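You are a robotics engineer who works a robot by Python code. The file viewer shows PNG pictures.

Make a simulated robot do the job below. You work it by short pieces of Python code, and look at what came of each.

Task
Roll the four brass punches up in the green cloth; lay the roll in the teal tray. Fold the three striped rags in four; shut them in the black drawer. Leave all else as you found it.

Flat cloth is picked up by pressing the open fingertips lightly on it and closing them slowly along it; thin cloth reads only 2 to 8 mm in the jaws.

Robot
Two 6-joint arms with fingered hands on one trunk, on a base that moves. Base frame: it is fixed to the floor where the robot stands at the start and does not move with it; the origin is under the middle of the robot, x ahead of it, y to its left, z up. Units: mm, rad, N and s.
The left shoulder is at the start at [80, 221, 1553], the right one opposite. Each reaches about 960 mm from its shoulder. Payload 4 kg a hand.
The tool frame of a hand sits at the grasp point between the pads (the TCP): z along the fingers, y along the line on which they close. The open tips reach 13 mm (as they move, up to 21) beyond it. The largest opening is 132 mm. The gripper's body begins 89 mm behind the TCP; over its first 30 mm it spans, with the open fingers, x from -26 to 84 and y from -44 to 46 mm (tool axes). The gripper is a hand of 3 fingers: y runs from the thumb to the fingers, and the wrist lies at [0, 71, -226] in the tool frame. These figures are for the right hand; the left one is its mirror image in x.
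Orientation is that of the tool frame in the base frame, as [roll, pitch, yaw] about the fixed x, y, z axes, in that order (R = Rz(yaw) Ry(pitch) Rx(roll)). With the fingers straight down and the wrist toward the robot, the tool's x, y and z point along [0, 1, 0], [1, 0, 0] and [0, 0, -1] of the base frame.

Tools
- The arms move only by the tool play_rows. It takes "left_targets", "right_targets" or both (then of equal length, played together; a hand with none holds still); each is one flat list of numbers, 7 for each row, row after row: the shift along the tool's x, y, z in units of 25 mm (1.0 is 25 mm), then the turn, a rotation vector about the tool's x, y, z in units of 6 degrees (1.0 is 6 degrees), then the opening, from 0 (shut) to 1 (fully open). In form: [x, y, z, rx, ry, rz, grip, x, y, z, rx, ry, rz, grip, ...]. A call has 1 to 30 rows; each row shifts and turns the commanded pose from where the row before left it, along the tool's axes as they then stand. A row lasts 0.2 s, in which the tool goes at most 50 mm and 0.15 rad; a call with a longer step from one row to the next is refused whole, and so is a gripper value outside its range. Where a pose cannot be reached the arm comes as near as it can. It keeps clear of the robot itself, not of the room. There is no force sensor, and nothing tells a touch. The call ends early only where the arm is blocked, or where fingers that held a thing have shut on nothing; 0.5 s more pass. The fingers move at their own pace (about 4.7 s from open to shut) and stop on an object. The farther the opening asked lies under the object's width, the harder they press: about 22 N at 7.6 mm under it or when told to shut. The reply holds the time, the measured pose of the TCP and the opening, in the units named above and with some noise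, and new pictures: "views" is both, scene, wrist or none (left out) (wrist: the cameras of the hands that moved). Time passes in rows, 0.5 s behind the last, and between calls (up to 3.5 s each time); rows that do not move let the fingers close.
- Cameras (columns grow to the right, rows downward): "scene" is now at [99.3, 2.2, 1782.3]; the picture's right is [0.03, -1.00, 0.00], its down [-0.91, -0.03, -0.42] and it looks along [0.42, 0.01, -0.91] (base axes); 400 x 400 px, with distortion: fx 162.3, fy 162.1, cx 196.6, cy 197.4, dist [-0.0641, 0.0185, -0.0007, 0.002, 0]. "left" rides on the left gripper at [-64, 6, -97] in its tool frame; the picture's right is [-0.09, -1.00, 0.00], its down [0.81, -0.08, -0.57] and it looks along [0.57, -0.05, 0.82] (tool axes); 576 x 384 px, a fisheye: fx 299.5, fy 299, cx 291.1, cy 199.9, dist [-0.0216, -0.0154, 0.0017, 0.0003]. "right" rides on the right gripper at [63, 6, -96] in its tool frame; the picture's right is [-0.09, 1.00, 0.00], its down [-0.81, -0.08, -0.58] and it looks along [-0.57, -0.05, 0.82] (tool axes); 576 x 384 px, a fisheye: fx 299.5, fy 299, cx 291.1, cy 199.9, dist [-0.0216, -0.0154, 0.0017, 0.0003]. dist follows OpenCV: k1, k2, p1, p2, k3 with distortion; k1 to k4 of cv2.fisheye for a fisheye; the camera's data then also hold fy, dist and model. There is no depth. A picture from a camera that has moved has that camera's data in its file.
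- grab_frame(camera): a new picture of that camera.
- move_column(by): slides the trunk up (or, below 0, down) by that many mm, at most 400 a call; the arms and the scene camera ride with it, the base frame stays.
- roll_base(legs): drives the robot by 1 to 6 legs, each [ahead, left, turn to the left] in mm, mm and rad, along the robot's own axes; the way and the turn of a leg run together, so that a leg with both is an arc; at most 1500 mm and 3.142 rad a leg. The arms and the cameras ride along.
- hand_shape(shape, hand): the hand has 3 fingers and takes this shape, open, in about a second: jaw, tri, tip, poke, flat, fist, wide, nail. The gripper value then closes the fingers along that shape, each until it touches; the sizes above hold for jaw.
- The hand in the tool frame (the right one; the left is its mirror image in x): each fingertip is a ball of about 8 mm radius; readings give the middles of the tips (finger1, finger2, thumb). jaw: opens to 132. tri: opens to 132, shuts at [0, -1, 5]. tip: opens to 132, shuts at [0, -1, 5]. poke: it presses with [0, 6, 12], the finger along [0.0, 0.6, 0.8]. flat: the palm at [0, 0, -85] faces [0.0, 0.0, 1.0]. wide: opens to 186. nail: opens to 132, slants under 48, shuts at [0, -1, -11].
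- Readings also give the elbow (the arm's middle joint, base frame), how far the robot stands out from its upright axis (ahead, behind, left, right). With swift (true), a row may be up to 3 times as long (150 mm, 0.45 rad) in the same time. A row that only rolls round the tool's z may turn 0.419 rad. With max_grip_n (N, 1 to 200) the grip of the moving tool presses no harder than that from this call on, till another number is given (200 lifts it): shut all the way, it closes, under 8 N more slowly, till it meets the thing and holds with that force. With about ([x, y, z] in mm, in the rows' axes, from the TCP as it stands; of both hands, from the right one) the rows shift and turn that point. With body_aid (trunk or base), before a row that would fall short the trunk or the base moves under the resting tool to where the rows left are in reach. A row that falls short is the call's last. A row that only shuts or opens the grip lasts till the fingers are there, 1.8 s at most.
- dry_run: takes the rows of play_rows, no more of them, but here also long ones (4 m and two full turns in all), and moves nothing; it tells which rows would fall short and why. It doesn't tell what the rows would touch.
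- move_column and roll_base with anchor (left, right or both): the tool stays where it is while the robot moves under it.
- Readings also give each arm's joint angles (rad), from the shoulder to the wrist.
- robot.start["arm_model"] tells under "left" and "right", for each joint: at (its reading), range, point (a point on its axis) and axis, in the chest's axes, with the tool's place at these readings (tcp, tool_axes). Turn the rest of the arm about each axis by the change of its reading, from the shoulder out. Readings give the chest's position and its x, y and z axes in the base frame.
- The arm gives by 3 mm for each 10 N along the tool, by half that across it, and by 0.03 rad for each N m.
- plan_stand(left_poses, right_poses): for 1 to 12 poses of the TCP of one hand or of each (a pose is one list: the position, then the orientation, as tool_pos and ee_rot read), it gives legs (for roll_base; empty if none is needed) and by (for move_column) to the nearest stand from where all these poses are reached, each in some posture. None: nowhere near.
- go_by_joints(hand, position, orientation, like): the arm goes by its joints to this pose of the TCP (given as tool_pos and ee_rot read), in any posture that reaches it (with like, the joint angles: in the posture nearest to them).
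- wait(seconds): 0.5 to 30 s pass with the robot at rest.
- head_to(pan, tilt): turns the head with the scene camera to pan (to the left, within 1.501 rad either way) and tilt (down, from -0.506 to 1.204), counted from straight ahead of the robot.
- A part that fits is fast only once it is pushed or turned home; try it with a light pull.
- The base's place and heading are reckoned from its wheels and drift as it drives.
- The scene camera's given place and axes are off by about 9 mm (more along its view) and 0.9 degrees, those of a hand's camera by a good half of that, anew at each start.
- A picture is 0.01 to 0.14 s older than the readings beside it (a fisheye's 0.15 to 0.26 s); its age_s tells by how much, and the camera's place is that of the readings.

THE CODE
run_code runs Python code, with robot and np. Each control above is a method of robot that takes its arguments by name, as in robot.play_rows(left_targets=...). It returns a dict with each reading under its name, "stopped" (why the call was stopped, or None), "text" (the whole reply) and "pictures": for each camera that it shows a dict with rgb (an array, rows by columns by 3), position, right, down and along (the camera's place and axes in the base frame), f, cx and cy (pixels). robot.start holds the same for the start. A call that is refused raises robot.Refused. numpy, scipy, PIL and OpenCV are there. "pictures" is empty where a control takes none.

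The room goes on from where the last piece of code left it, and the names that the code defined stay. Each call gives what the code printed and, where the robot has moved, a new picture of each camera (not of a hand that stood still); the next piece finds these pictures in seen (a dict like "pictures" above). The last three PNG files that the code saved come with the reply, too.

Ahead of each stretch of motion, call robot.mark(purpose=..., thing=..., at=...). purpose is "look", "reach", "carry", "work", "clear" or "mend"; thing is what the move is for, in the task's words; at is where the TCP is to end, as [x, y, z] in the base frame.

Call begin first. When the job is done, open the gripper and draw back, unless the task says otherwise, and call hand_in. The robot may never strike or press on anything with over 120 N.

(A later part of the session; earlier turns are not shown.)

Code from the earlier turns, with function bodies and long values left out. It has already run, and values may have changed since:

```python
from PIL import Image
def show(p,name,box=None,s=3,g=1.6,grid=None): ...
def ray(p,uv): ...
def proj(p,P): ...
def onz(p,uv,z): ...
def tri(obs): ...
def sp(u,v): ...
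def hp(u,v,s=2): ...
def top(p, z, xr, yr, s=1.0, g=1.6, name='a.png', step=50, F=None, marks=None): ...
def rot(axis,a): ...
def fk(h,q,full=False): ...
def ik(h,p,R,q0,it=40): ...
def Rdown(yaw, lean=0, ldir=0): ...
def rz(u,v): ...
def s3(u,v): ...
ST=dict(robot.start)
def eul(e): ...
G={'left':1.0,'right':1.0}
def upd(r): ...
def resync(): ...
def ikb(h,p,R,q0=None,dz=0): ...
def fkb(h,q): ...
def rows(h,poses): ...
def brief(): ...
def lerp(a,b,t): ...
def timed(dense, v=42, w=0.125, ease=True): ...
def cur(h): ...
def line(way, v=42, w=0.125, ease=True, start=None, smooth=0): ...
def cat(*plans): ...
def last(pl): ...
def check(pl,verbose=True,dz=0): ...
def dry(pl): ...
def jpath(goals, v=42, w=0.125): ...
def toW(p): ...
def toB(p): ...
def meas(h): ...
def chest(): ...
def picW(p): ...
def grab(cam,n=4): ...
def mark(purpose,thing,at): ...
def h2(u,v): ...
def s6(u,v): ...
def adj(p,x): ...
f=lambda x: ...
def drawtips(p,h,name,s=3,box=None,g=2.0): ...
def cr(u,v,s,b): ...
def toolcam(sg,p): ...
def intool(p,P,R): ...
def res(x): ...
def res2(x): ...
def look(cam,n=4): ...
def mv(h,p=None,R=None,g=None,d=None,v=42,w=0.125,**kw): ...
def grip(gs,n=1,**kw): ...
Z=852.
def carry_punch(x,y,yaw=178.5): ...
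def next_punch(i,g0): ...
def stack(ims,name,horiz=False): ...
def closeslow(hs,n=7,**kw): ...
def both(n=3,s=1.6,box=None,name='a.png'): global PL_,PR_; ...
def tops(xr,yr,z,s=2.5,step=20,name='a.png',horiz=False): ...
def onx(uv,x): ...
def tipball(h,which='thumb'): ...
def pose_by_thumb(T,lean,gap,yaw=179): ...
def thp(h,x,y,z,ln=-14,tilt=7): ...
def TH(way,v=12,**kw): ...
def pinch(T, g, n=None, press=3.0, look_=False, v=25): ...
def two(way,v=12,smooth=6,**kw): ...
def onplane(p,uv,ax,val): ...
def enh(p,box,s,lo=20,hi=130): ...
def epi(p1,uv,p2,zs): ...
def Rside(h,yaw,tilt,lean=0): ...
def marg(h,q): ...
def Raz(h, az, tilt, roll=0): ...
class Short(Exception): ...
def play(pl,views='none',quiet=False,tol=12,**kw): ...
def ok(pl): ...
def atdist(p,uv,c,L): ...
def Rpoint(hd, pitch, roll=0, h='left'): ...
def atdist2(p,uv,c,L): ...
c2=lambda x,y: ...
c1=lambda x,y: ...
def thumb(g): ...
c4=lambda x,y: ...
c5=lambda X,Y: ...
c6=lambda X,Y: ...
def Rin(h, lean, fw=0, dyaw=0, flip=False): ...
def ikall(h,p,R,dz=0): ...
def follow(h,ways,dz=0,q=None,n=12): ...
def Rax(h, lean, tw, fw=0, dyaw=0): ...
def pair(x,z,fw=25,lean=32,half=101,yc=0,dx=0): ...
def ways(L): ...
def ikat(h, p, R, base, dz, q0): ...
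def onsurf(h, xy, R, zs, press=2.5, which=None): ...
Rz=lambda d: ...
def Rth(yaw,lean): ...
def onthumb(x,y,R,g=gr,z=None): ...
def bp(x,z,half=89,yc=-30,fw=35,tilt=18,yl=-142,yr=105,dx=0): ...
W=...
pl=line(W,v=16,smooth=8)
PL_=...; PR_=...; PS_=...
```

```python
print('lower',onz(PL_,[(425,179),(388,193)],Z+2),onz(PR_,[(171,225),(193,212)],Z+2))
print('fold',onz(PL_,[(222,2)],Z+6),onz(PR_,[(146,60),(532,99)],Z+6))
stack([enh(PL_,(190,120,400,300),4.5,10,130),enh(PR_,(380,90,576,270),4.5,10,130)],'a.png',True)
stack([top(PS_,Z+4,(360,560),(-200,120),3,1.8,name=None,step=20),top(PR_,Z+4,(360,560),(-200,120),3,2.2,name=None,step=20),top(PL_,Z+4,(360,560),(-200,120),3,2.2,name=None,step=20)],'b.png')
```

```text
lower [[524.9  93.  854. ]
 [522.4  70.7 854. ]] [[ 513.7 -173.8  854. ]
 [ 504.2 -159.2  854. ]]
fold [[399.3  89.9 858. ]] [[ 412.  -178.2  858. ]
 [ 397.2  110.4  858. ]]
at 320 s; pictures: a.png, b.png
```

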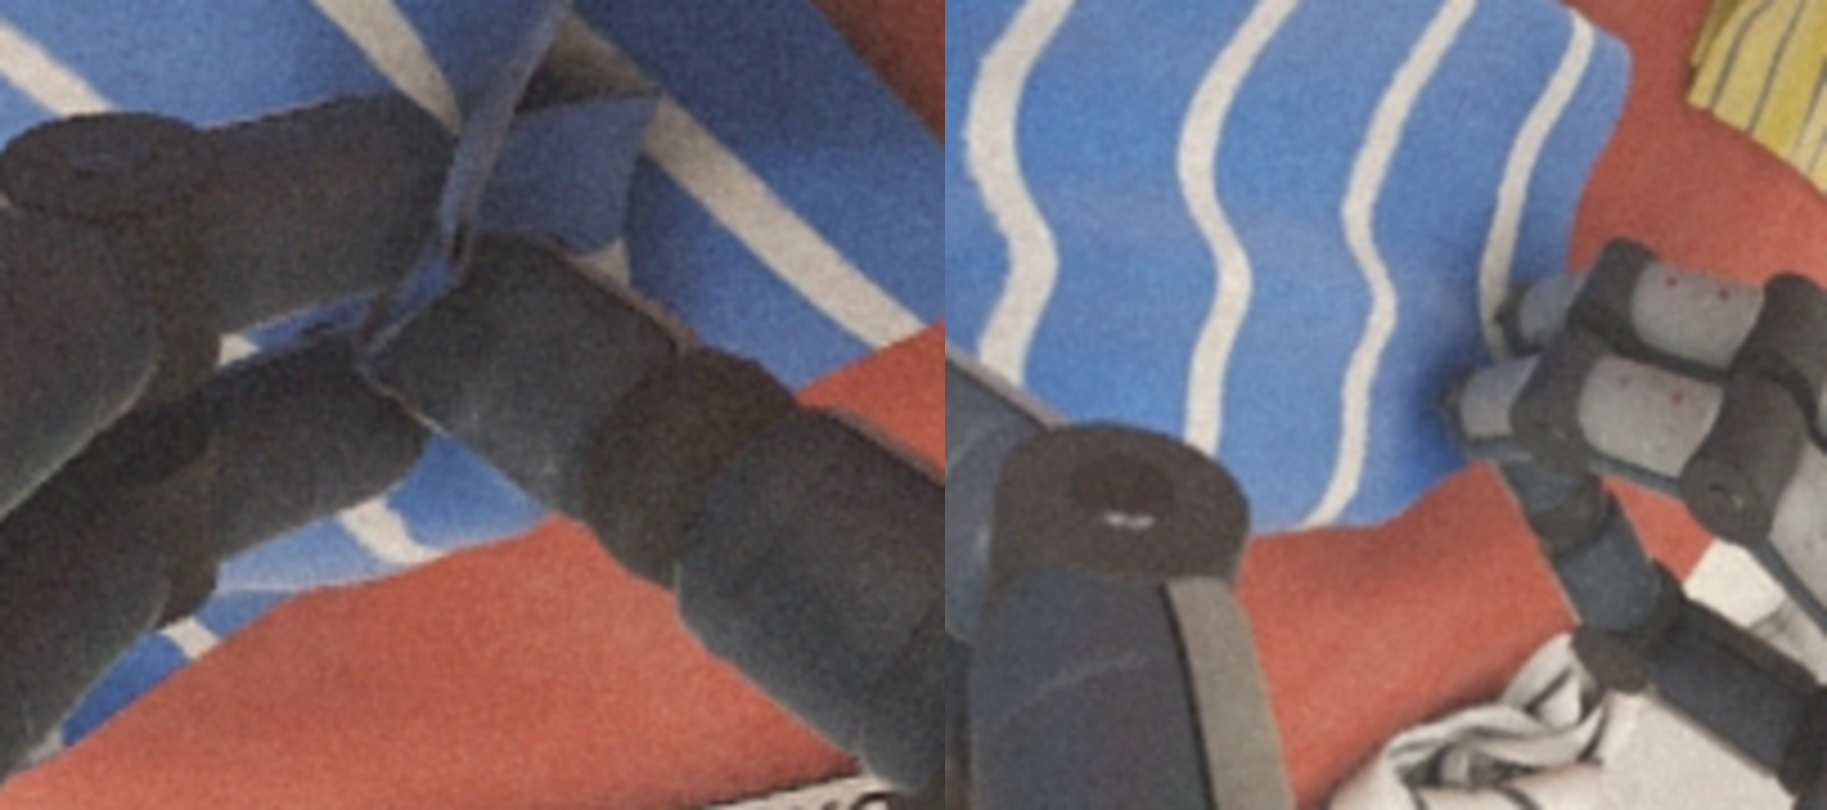

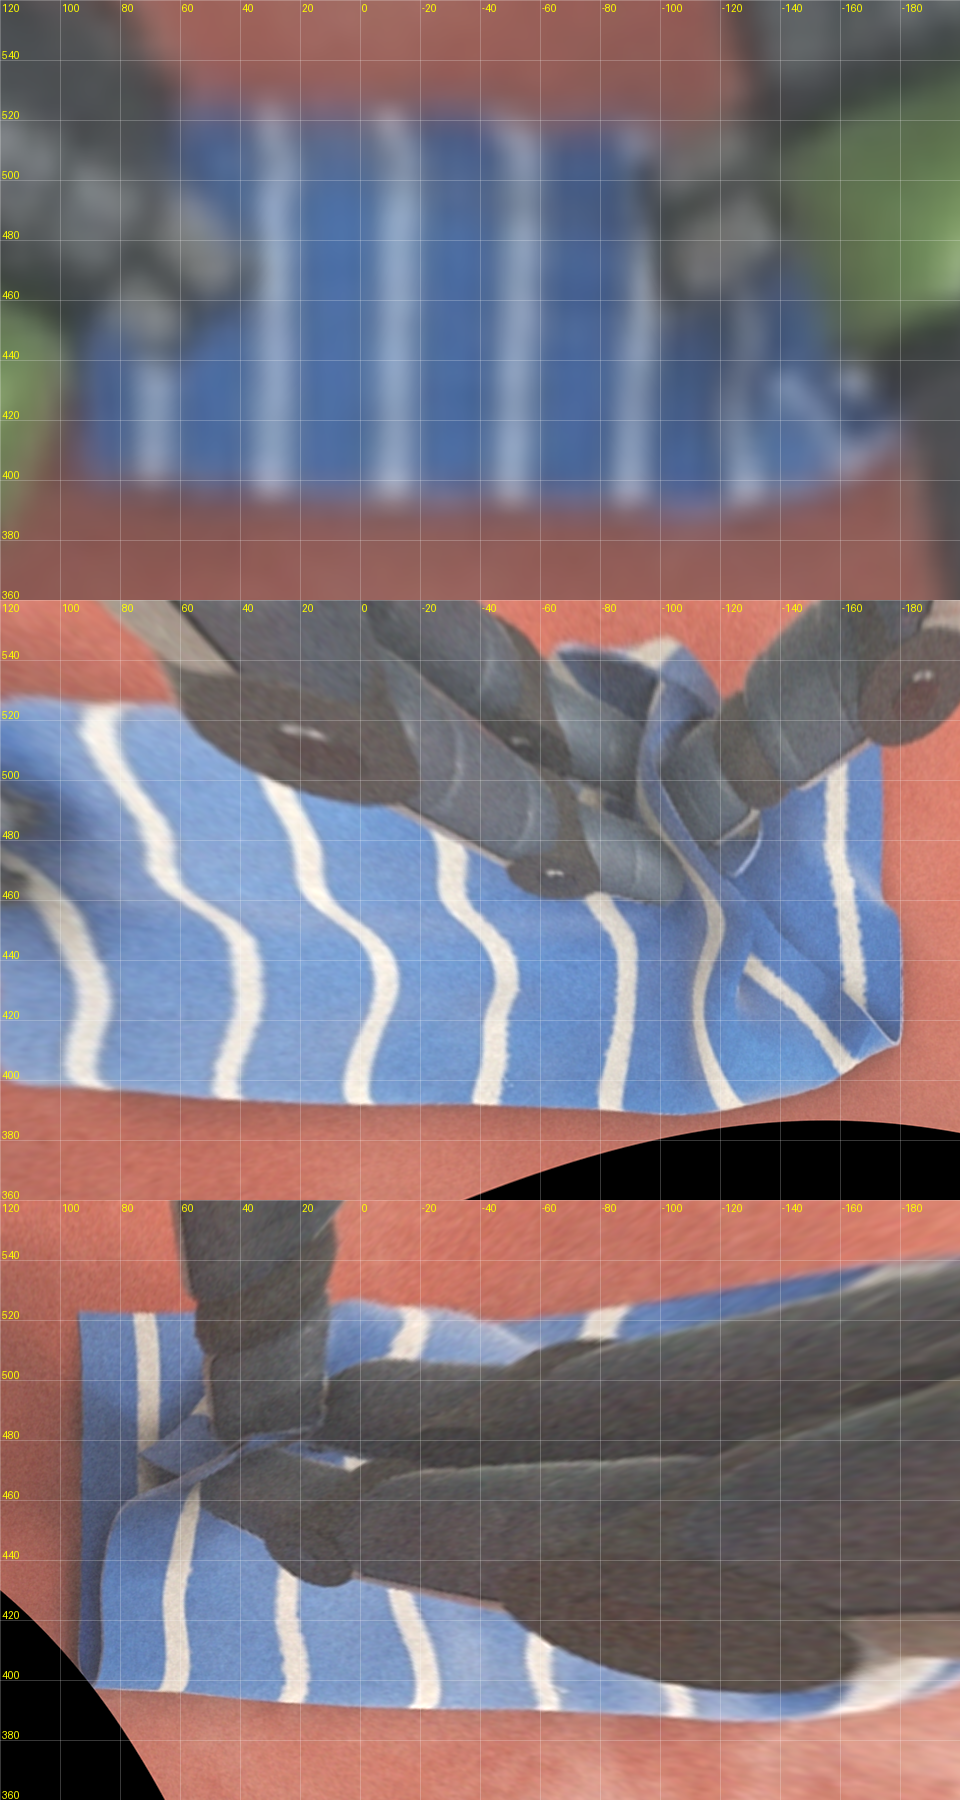

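```python
print(tri([(PL_,(283.3,244)),(PR_,(463.3,206.7))]))
pl_=meas('left')[0];pr_=meas('right')[0]
for L in (30,35,40): print(L,atdist2(PL_,(336.7,141),pl_,L))
for L in (22,28,34): print(L,atdist2(PR_,(238,187),pr_,L),atdist2(PR_,(252,162),pr_,L))
stack([enh(PR_,(130,40,370,270),5,10,110)],'a.png')
```

```text
(array([490.3,  27.8, 887.5]), [0.0, 0.0])
30 (array([456.3,  92.4, 888.4]), array([469.6,  79.5, 866.3]))
35 (array([452.3,  96.3, 895. ]), array([473.6,  75.7, 859.6]))
40 (array([449. ,  99.4, 900.4]), array([476.8,  72.5, 854.2]))
22 (array([ 461.5, -138.8,  885.7]), array([ 461.5, -138.8,  885.7])) (array([ 447.9, -134. ,  886.9]), array([ 457.2, -130.6,  873.3]))
28 (array([ 450.8, -141.5,  898.8]), array([ 472.2, -136.2,  872.6])) (array([ 441.8, -136.2,  895.6]), array([ 463.3, -128.4,  864.6]))
34 (array([ 445.3, -142.8,  905.4]), array([ 477.6, -134.9,  866. ])) (array([ 437.4, -137.8,  902.1]), array([ 467.7, -126.7,  858.1]))
at 320 s; pictures: a.png
```

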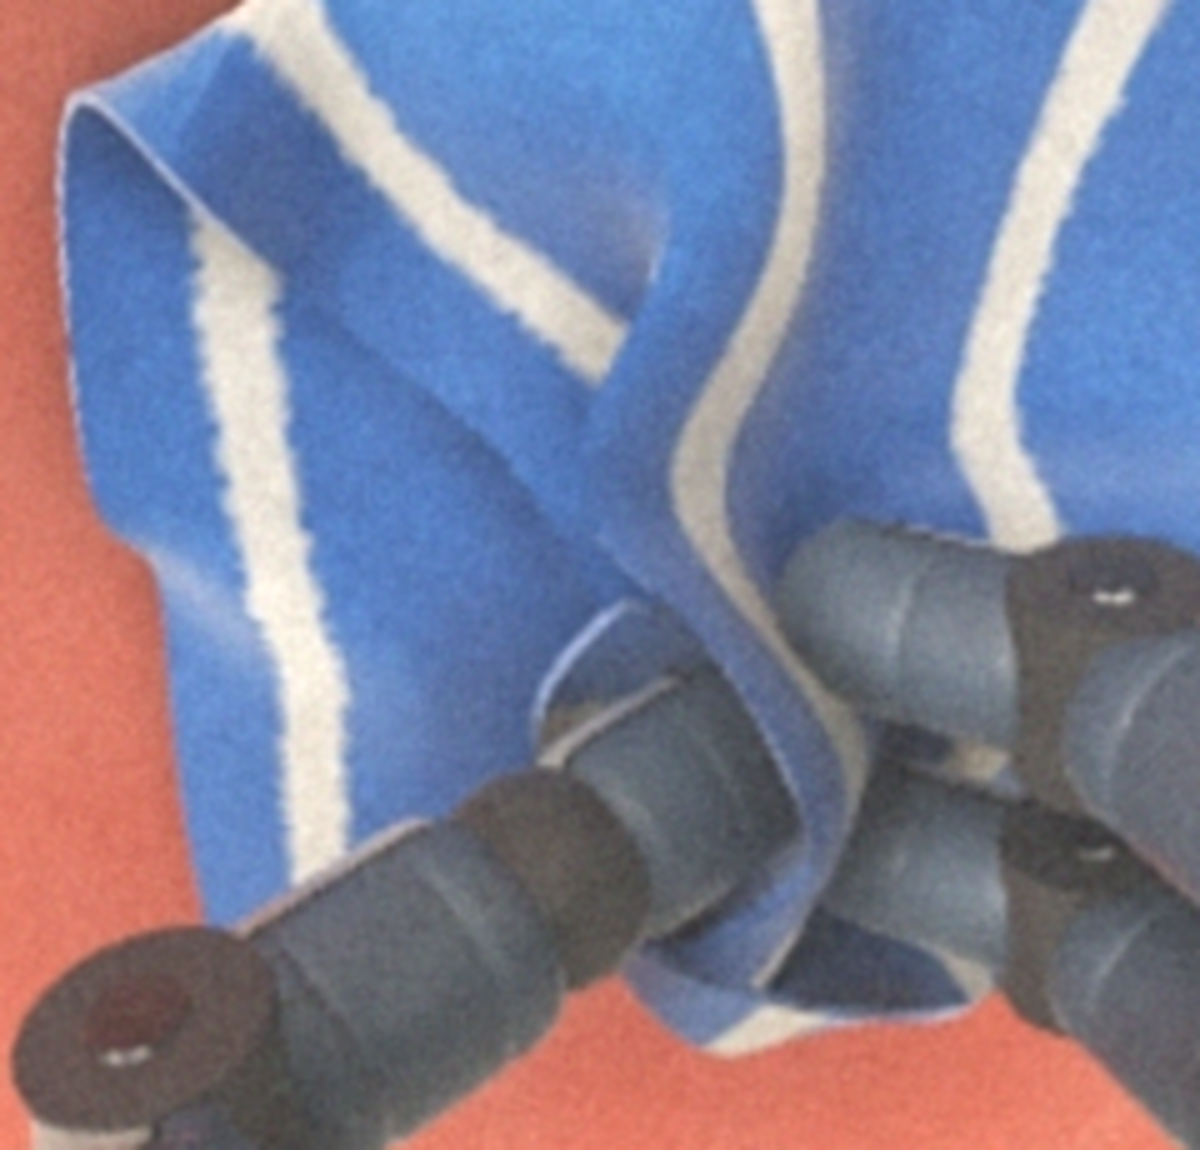

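```python
Rl3=Rside('left',-142,4,16);Rr3=Rside('right',102,6,6)
a=np.array([468,66,893.]);b=np.array([472,-116,894.])
pl=line({'left':[(a,Rl3,0)],'right':[(b,Rr3,0)]},v=10,w=0.1)
n=8
pl=cat(pl,{'left':[(a-Rl3[:,1]*[1,1,0]*20*i/n,Rl3,.34*i/n) for i in range(1,n+1)],'right':[(b-Rr3[:,1]*[1,1,0]*24*i/n,Rr3,.34*i/n) for i in range(1,n+1)]})
l=last(pl)
pl3=line({'left':[(l['left'][0]+[0,12,32],Rside('left',-142,8,14),.4)],'right':[(l['right'][0]+[0,-12,32],Rside('right',102,8,6),.4)]},v=18,start=l)
if check(cat(pl,pl3)) and ok(cat(pl,pl3)):
    mark('clear','blue striped rag',last(pl3)['left'][0])
    play(cat(pl,pl3))
    PL_=look('left',3);PR_=look('right',3);PS_=look('scene',6)
    stack([show(PL_,'a.png',None,1.7,2.3),show(PR_,'a.png',None,1.7,2.2)],'a.png')
    stack([top(PR_,Z+5,(360,560),(-200,120),3,2.2,name=None,step=20),top(PL_,Z+5,(360,560),(-200,120),3,2.2,name=None,step=20)],'b.png')
```

```text
check left 15 rows margin 0.66 jump 0.10 bad [] qend [-0.46, -0.13, 0.0, 1.91, -0.65, -1.24, -1.86]
check right 15 rows margin 0.28 jump 0.05 bad [] qend [-0.28, -0.01, 0.0, 1.85, -0.6, -1.73, -1.57]
left [482.2  91.9 925.5] err [-0.9  1.3  0.5] rot 0.2 gap 51.3 q [-0.47, -0.14, 0.0, 1.92, -0.66, -1.25, -1.86]
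right [ 476.7 -151.6  925.5] err [-0.2 -0.2 -0.5] rot 0.4 gap 52.2 q [-0.28, -0.01, 0.0, 1.85, -0.6, -1.74, -1.57]
t 323.7 chest z 1479.0 stopped None
at 324 s; pictures: scene, right, left, a.png, b.png
```

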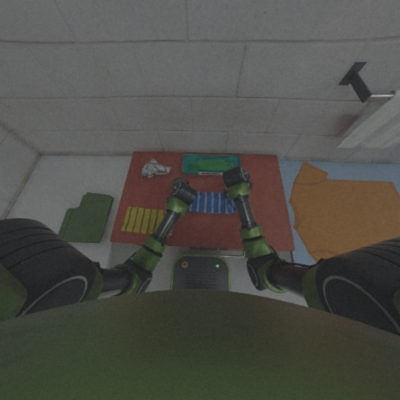

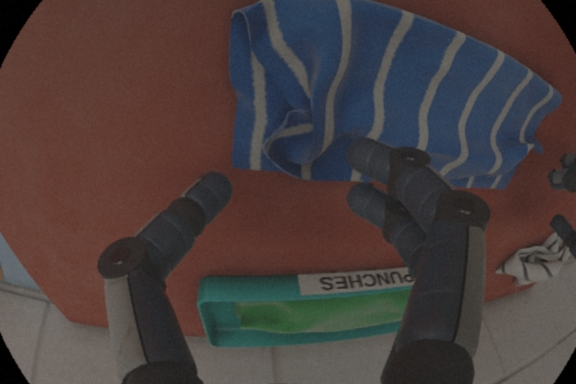

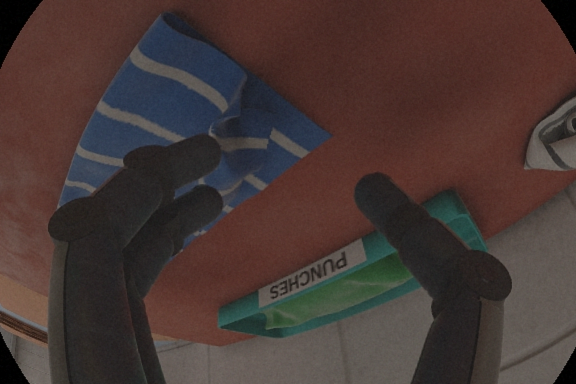

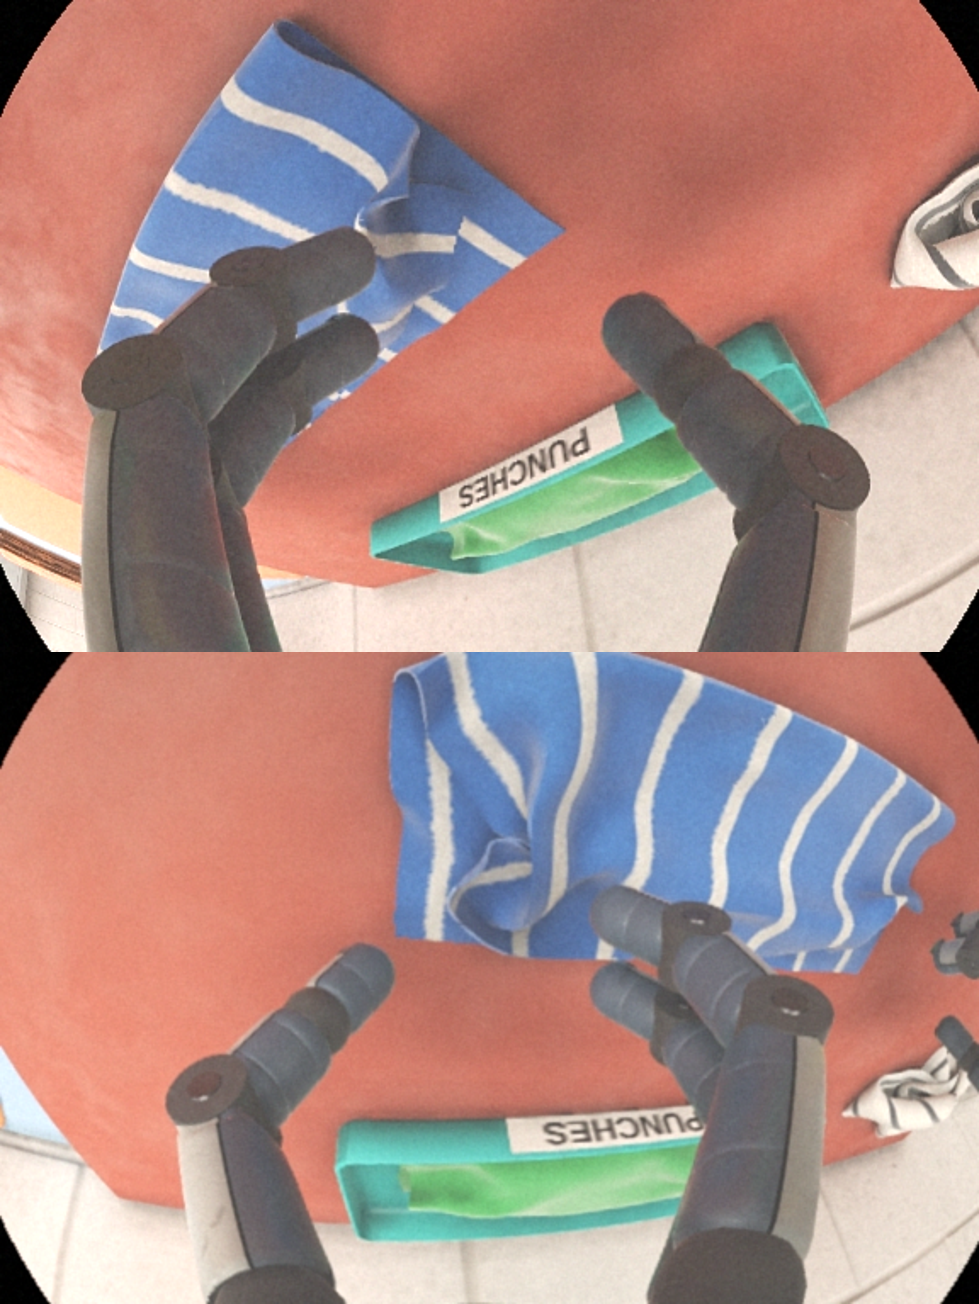

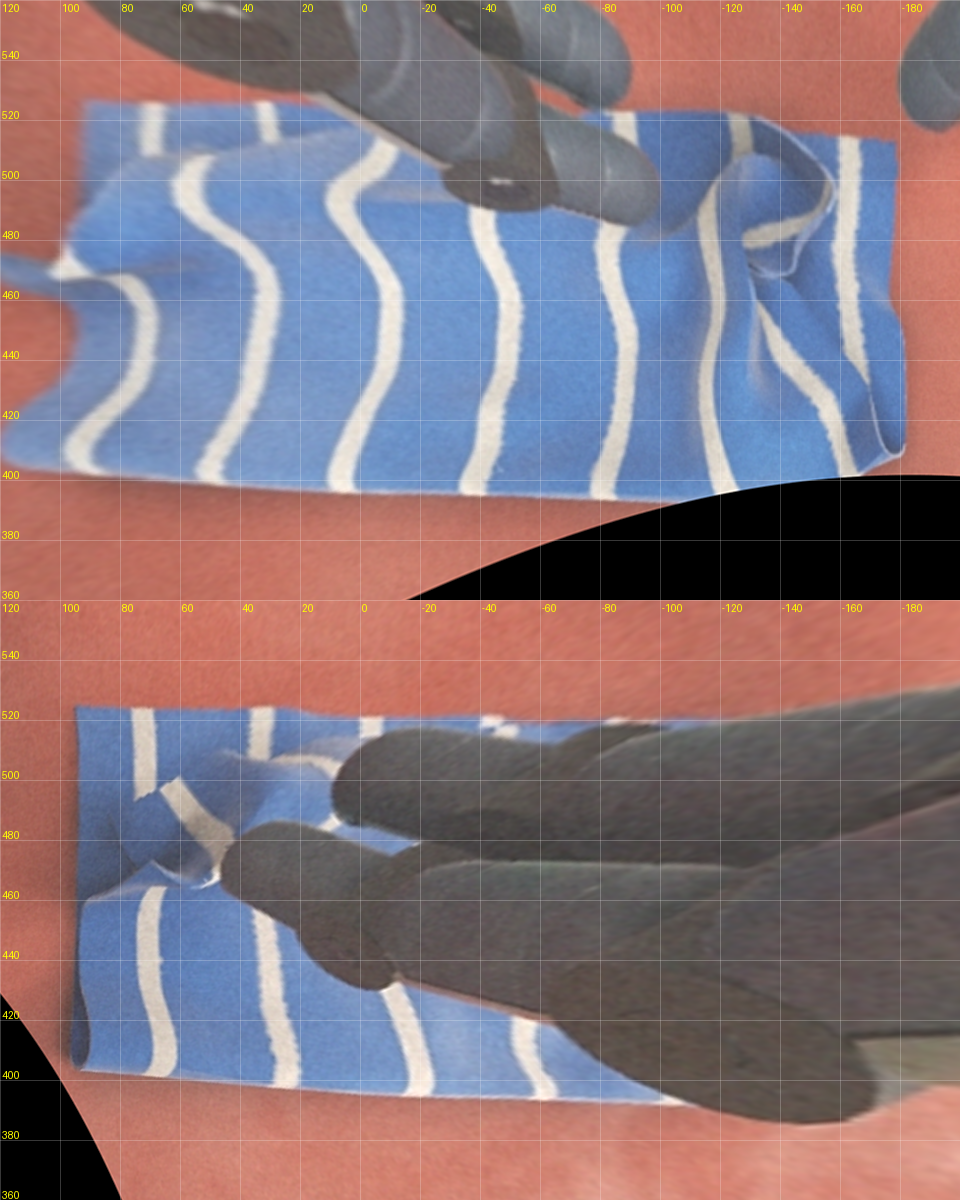

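```python
PLa=look('left',8);PRa=look('right',8)
stack([enh(PLa,(180,50,350,220),5.5,10,100).rotate(180),enh(PRa,(215,40,375,200),5.8,10,100).rotate(180)],'a.png',True)
enh(PRa,(460,70,576,210),7,10,100).rotate(180).save('b.png')
print(PLa['position'],PRa['position'])
```

```text
[419.2 148.4 999.5] [ 393.8 -172.  1025.9]
at 324 s; pictures: a.png, b.png
```

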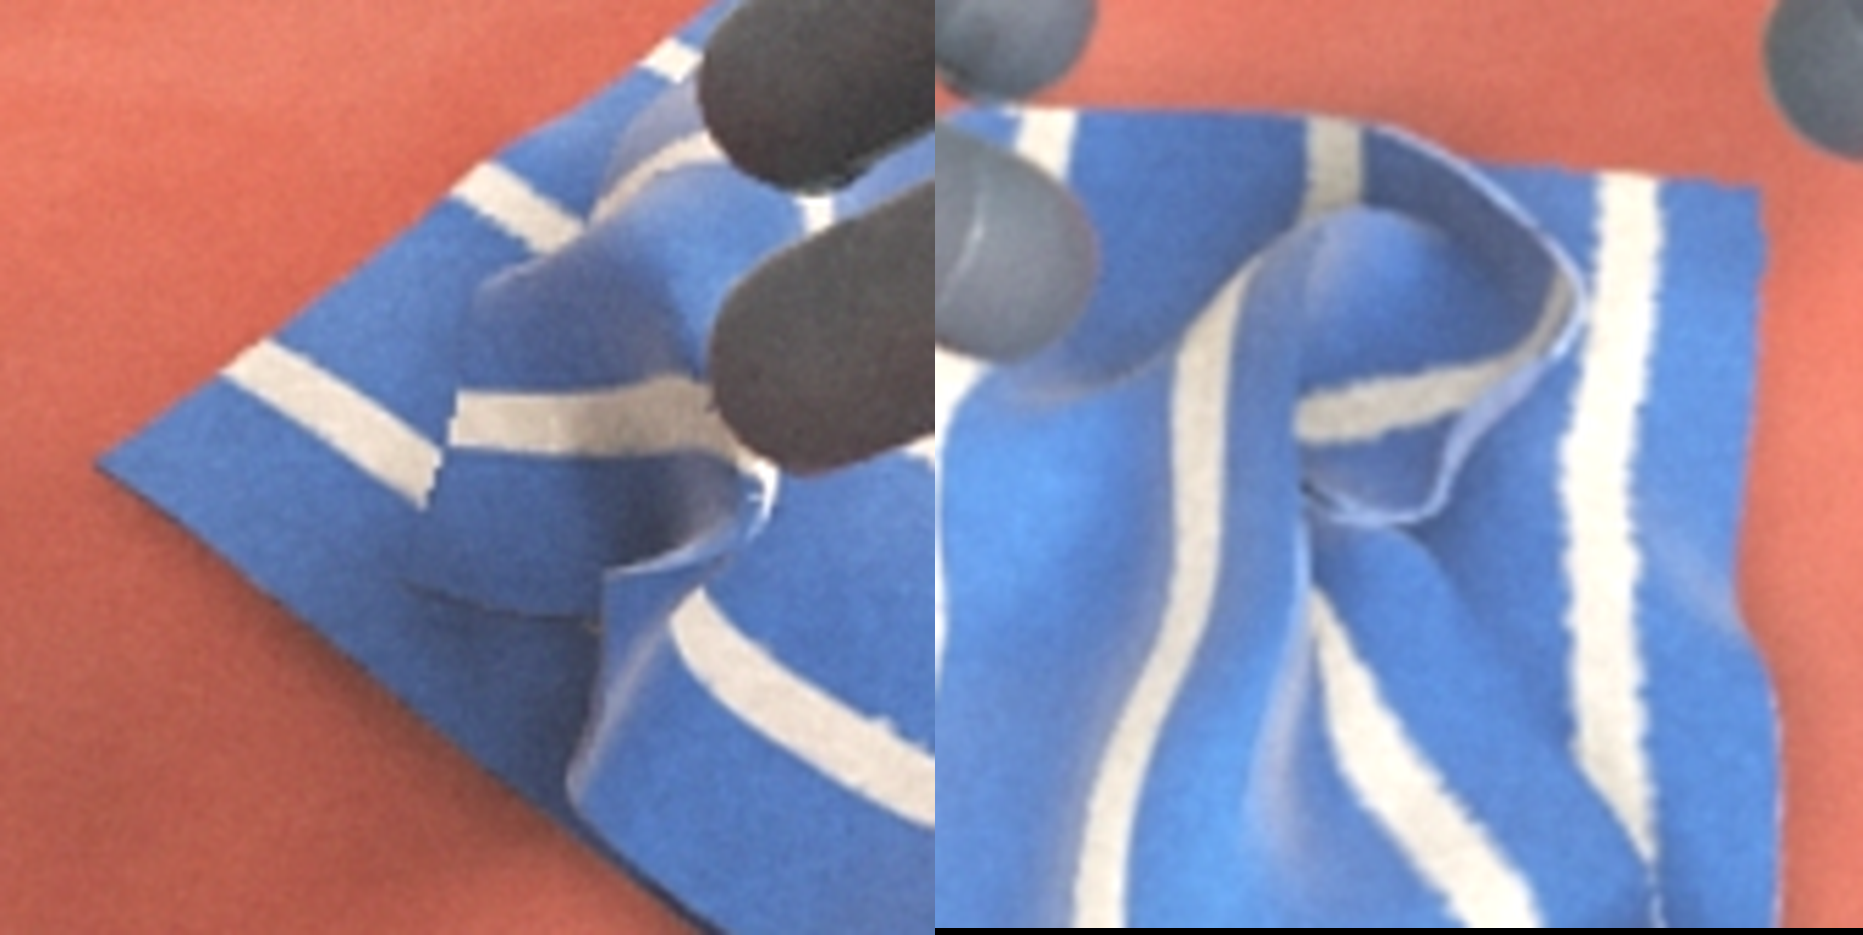

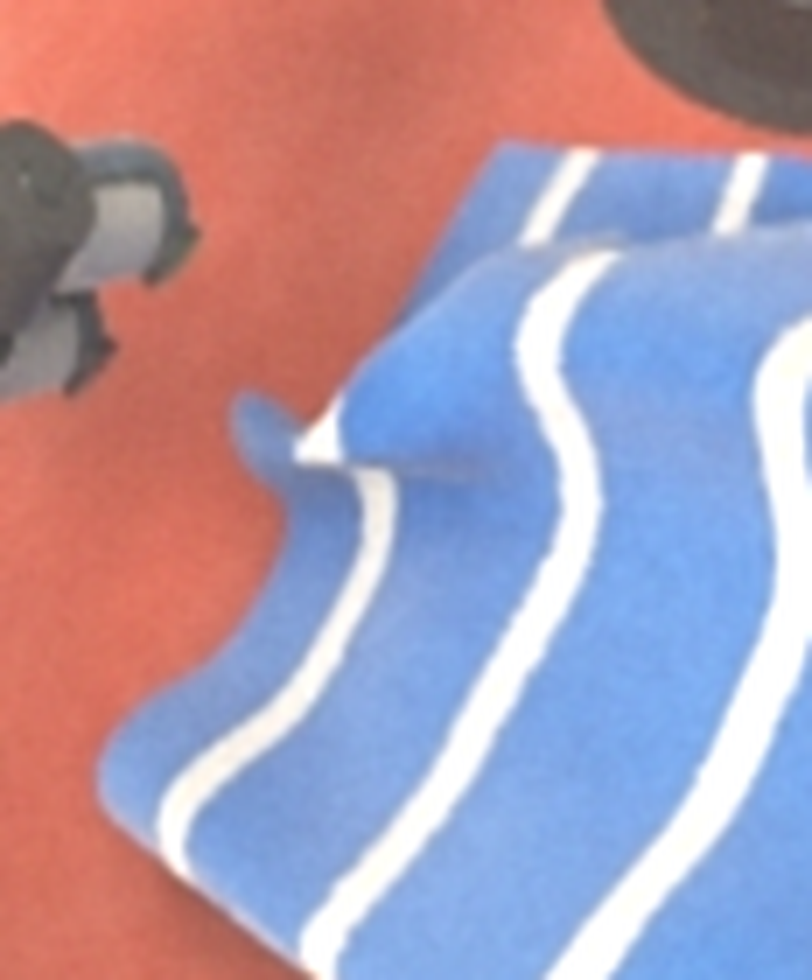

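```python
def spreadpose(h,F,yaw,g,zf,zth,side):
    # fingers' middle at F, tips' bottoms at zf (fingers) and zth (thumb); side = lean about the closing line
    half=8.5+66*g;lean=np.degrees((zf-zth+1.3)/(2*half))
    R=Rdown(yaw,lean,yaw)@rot([0,1,0],np.radians(side))
    f=R@np.array([0,half,5.0]);return (np.array([F[0],F[1],zf+8])-f,R,g)
FL=(434,45);FR=(455,-94)
sl,sr=6,-6
print(spreadpose('left',FL,-157,.33,850.5,851.3,sl)[1][:,2],spreadpose('right',FR,125,.3,852,854,sr)[1][:,2])
A0={'left':spreadpose('left',FL,-157,.33,851,851.3,sl),'right':spreadpose('right',FR,125,.3,852.8,854.5,sr)}
pl=line({h:[(A0[h][0]+[0,0,32],)+A0[h][1:],A0[h]] for h in A0},v=13,smooth=5)
print(check(pl),ok(pl))
```

```text
[ 0.  -0.1 -1. ] [ 0.1  0.  -1. ]
check left 8 rows margin 0.67 jump 0.07 bad [] qend [-0.5, -0.07, 0.0, 1.71, -0.51, -1.16, -2.11]
check right 8 rows margin 0.30 jump 0.06 bad [] qend [-0.42, -0.06, 0.0, 1.7, -0.68, -1.42, -1.7]
True True
at 324 s; pictures: scene
```

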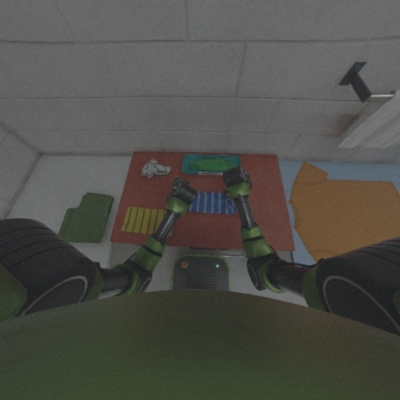

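```python
for h in G: pass
pl={h:[(p,R,A0[h][2]) for p,R,g in P] for h,P in pl.items()}
mark('mend','blue striped rag: smooth the corners',A0['left'][0])
play(pl)
PL_=look('left',3);PR_=look('right',3)
stack([enh(PL_,(150,30,470,280),3,10,100).rotate(180),enh(PR_,(110,30,430,280),3,10,100).rotate(180)],'a.png',True)
```

```text
left [461.   58.2 866.6] err [-0.7  0.8  3.1] rot 0.2 gap 43.6 q [-0.5, -0.08, 0.0, 1.73, -0.5, -1.17, -2.11]
right [ 470.5 -116.3  866.6] err [-0.3  1.1  0.6] rot 0.4 gap 39.8 q [-0.42, -0.06, 0.0, 1.7, -0.67, -1.43, -1.7]
t 325.8 chest z 1479.2 stopped None
at 326 s; pictures: scene, right, left, a.png
```

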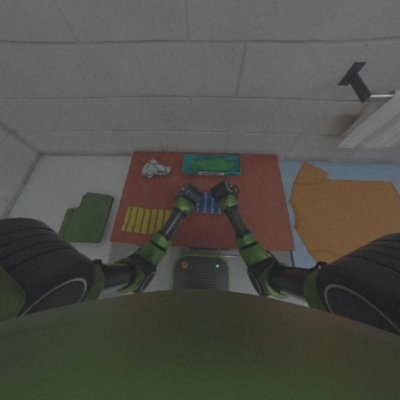

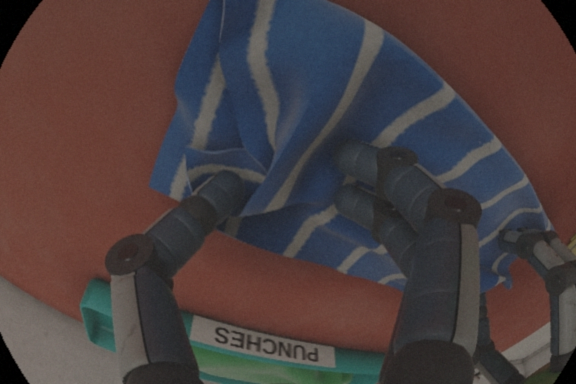

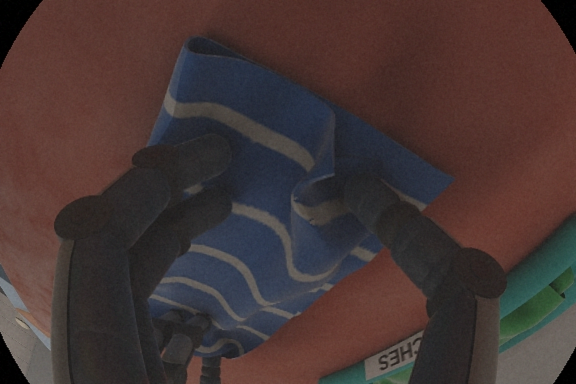

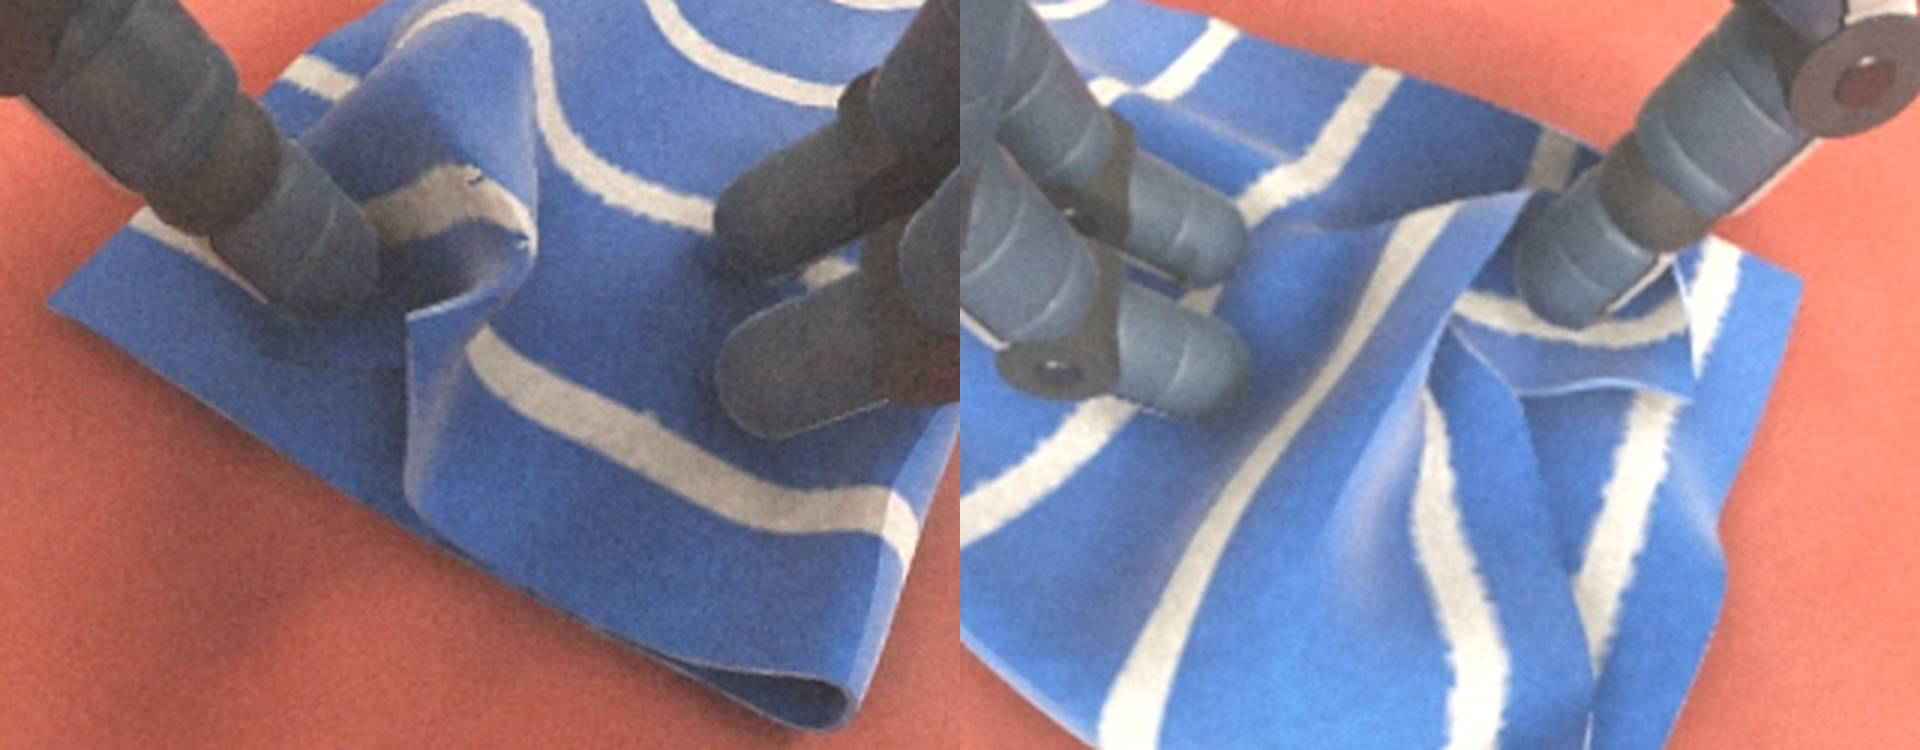

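```python
n=6
pl={'left':[spreadpose('left',FL,-157,g,851.5,852.2,sl) for g in np.linspace(.33,.55,n+1)[1:]],'right':[spreadpose('right',FR,125,g,851.6,853.8,sr) for g in np.linspace(.3,.55,n+1)[1:]]}
if check(pl,False) and ok(pl):
    play(pl)
    PL_=look('left',3);PR_=look('right',3)
    stack([enh(PL_,(160,30,480,280),3,10,100).rotate(180),enh(PR_,(90,30,410,280),3,10,100).rotate(180)],'a.png',True)
```

```text
left [474.5  63.2 866.3] err [-0.6  0.2  2.1] rot 0.5 gap 63.8 q [-0.47, -0.06, 0.0, 1.71, -0.49, -1.15, -2.14]
right [ 481.  -131.2  866.2] err [ 0.7 -0.3  1.2] rot 0.5 gap 75.0 q [-0.37, -0.05, 0.0, 1.7, -0.66, -1.4, -1.74]
t 327.6 chest z 1479.0 stopped None
at 329 s; pictures: scene, right, left, a.png
```

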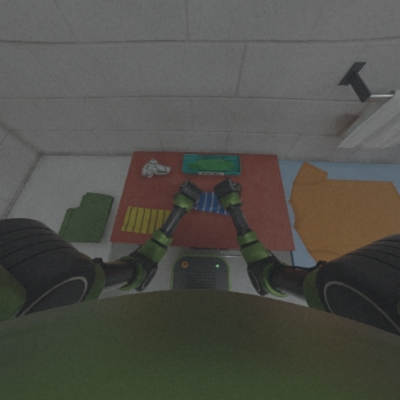

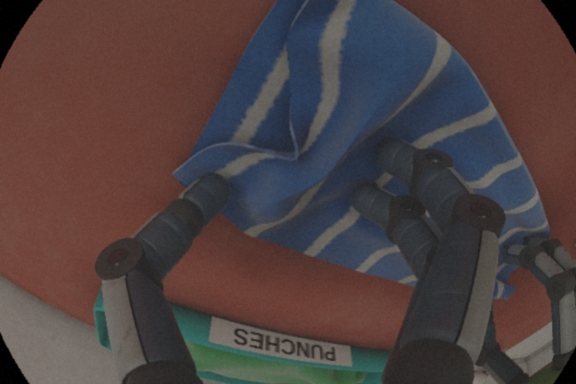

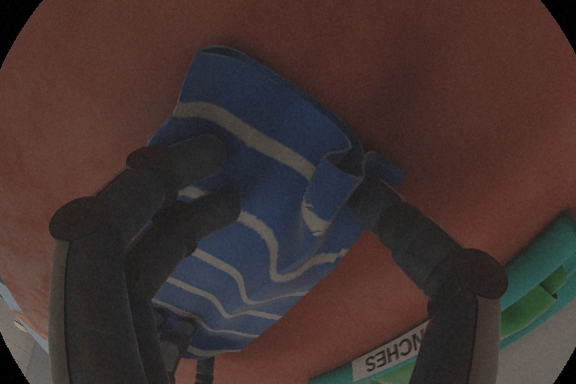

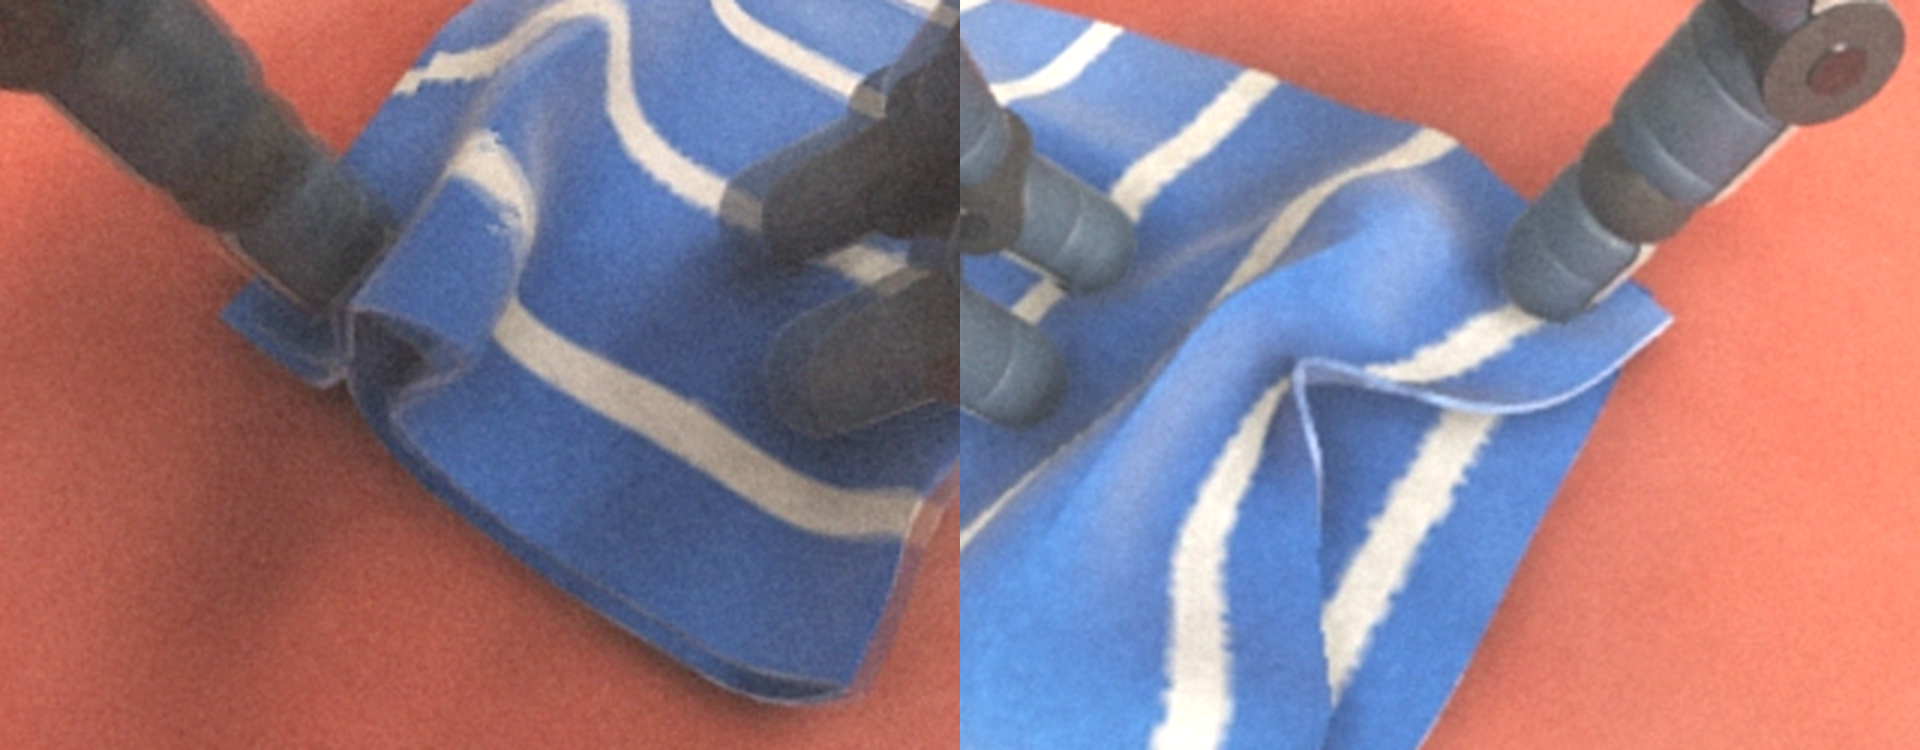

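```python
PL_=look('left',4);PR_=look('right',4)
stack([enh(PL_,(160,30,480,280),3,10,100).rotate(180),enh(PR_,(440,180,576,330),5,10,100).rotate(180)],'a.png',True)
stack([top(PR_,Z+5,(360,560),(-200,120),3,2.2,name=None,step=20),top(PL_,Z+5,(360,560),(-200,120),3,2.2,name=None,step=20)],'b.png')
r=upd(robot.grab_frame(camera='left'));print(ST['left_fingertips'],ST['left_finger_gap'],meas('left')[0])
```

```text
[[-12.2, 42.4, 4.6], [11.4, 36.8, 5.3], [0.2, -41.0, 4.2]] 63.8 [474.5  63.2 866.3]
at 329 s; pictures: a.png, b.png
```

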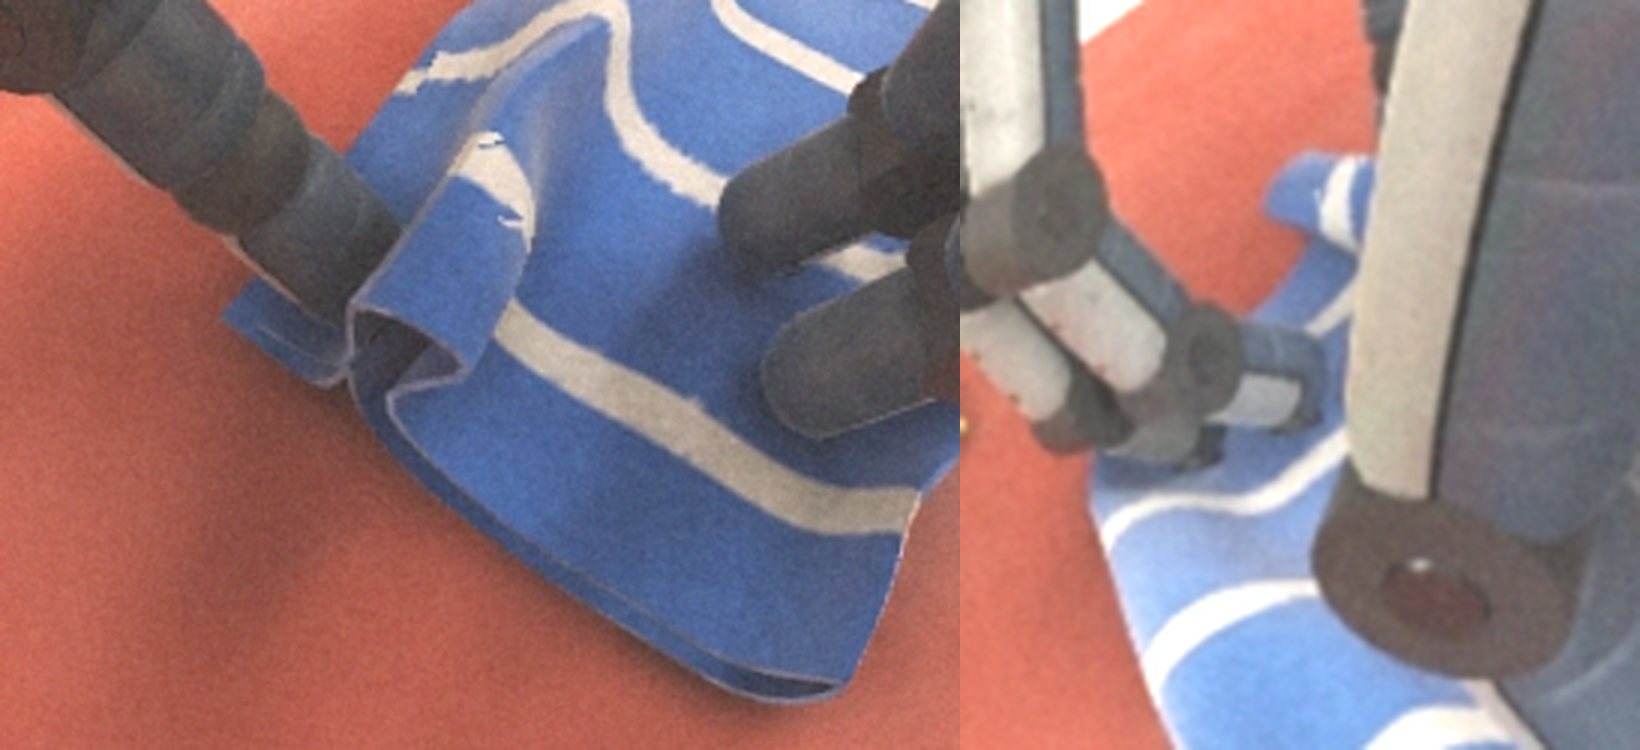

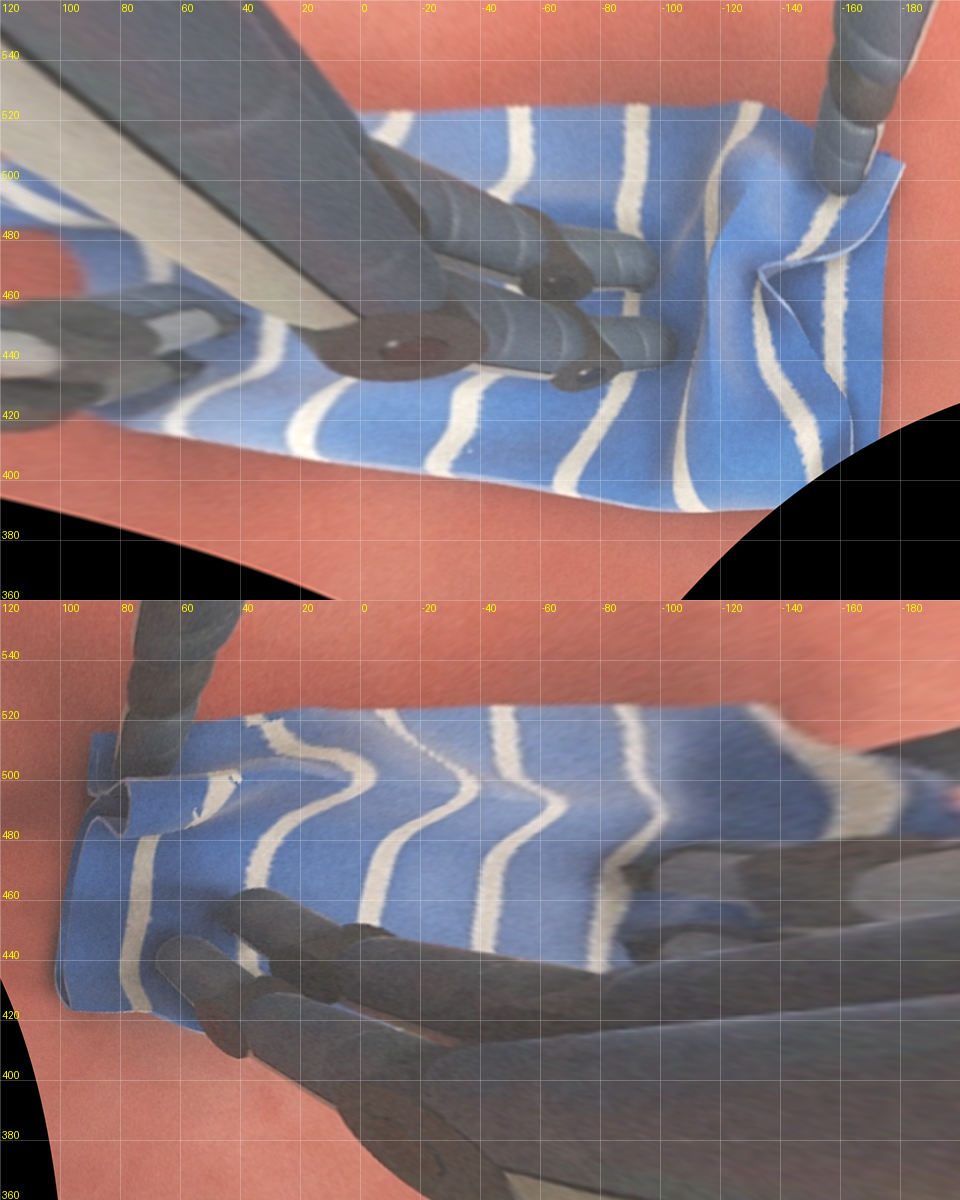

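```python
c=cur('left');thL_=c[0]+c[1]@np.array([0,-(8.5+66*.55),3.8]);print(thL_)
def spreadT(T,yaw,g,zf,zth,side):
    half=8.5+66*g;lean=np.degrees((zf-zth+1.3)/(2*half))
    R=Rdown(yaw,lean,yaw)@rot([0,1,0],np.radians(side))
    return (np.array([T[0],T[1],zth+8])-R@np.array([0,-half,3.8]),R,g)
n=7;T0=thL_[:2]
P_=[spreadT(T0,-157,.55,853.0,852.6,3)]+[spreadT(T0+np.array([8,3])*t,-157-6*t,.55+.22*t,853.0,852.6,3) for t in np.arange(1,n+1)/n]
pl={'left':P_}
if check(pl,False) and ok(pl):
    play(pl)
    PL_=look('left',1);PL_=look('left',3)
    stack([enh(PL_,(100,20,480,290),3,10,100).rotate(180),top(PL_,Z+5,(360,560),(-200,120),3,2.2,name=None,step=20)],'a.png');print(ST['left_fingertips'])
```

```text
[516.4  80.1 860.1]
left [467.7  66.8 865.8] err [-0.   0.8  0.6] rot 0.1 gap 104.8 q [-0.48, -0.06, 0.0, 1.71, -0.47, -1.14, -2.26]
right [ 480.9 -130.7  866.2] err [0.6 0.2 1.2] rot 0.5 gap 58.6 q [-0.37, -0.05, 0.0, 1.7, -0.66, -1.4, -1.74]
t 330.8 chest z 1479.1 stopped None
[[-12.0, 55.9, 5.9], [12.4, 54.9, 6.1], [0.5, -63.2, 5.6]]
at 332 s; pictures: scene, left, a.png
```

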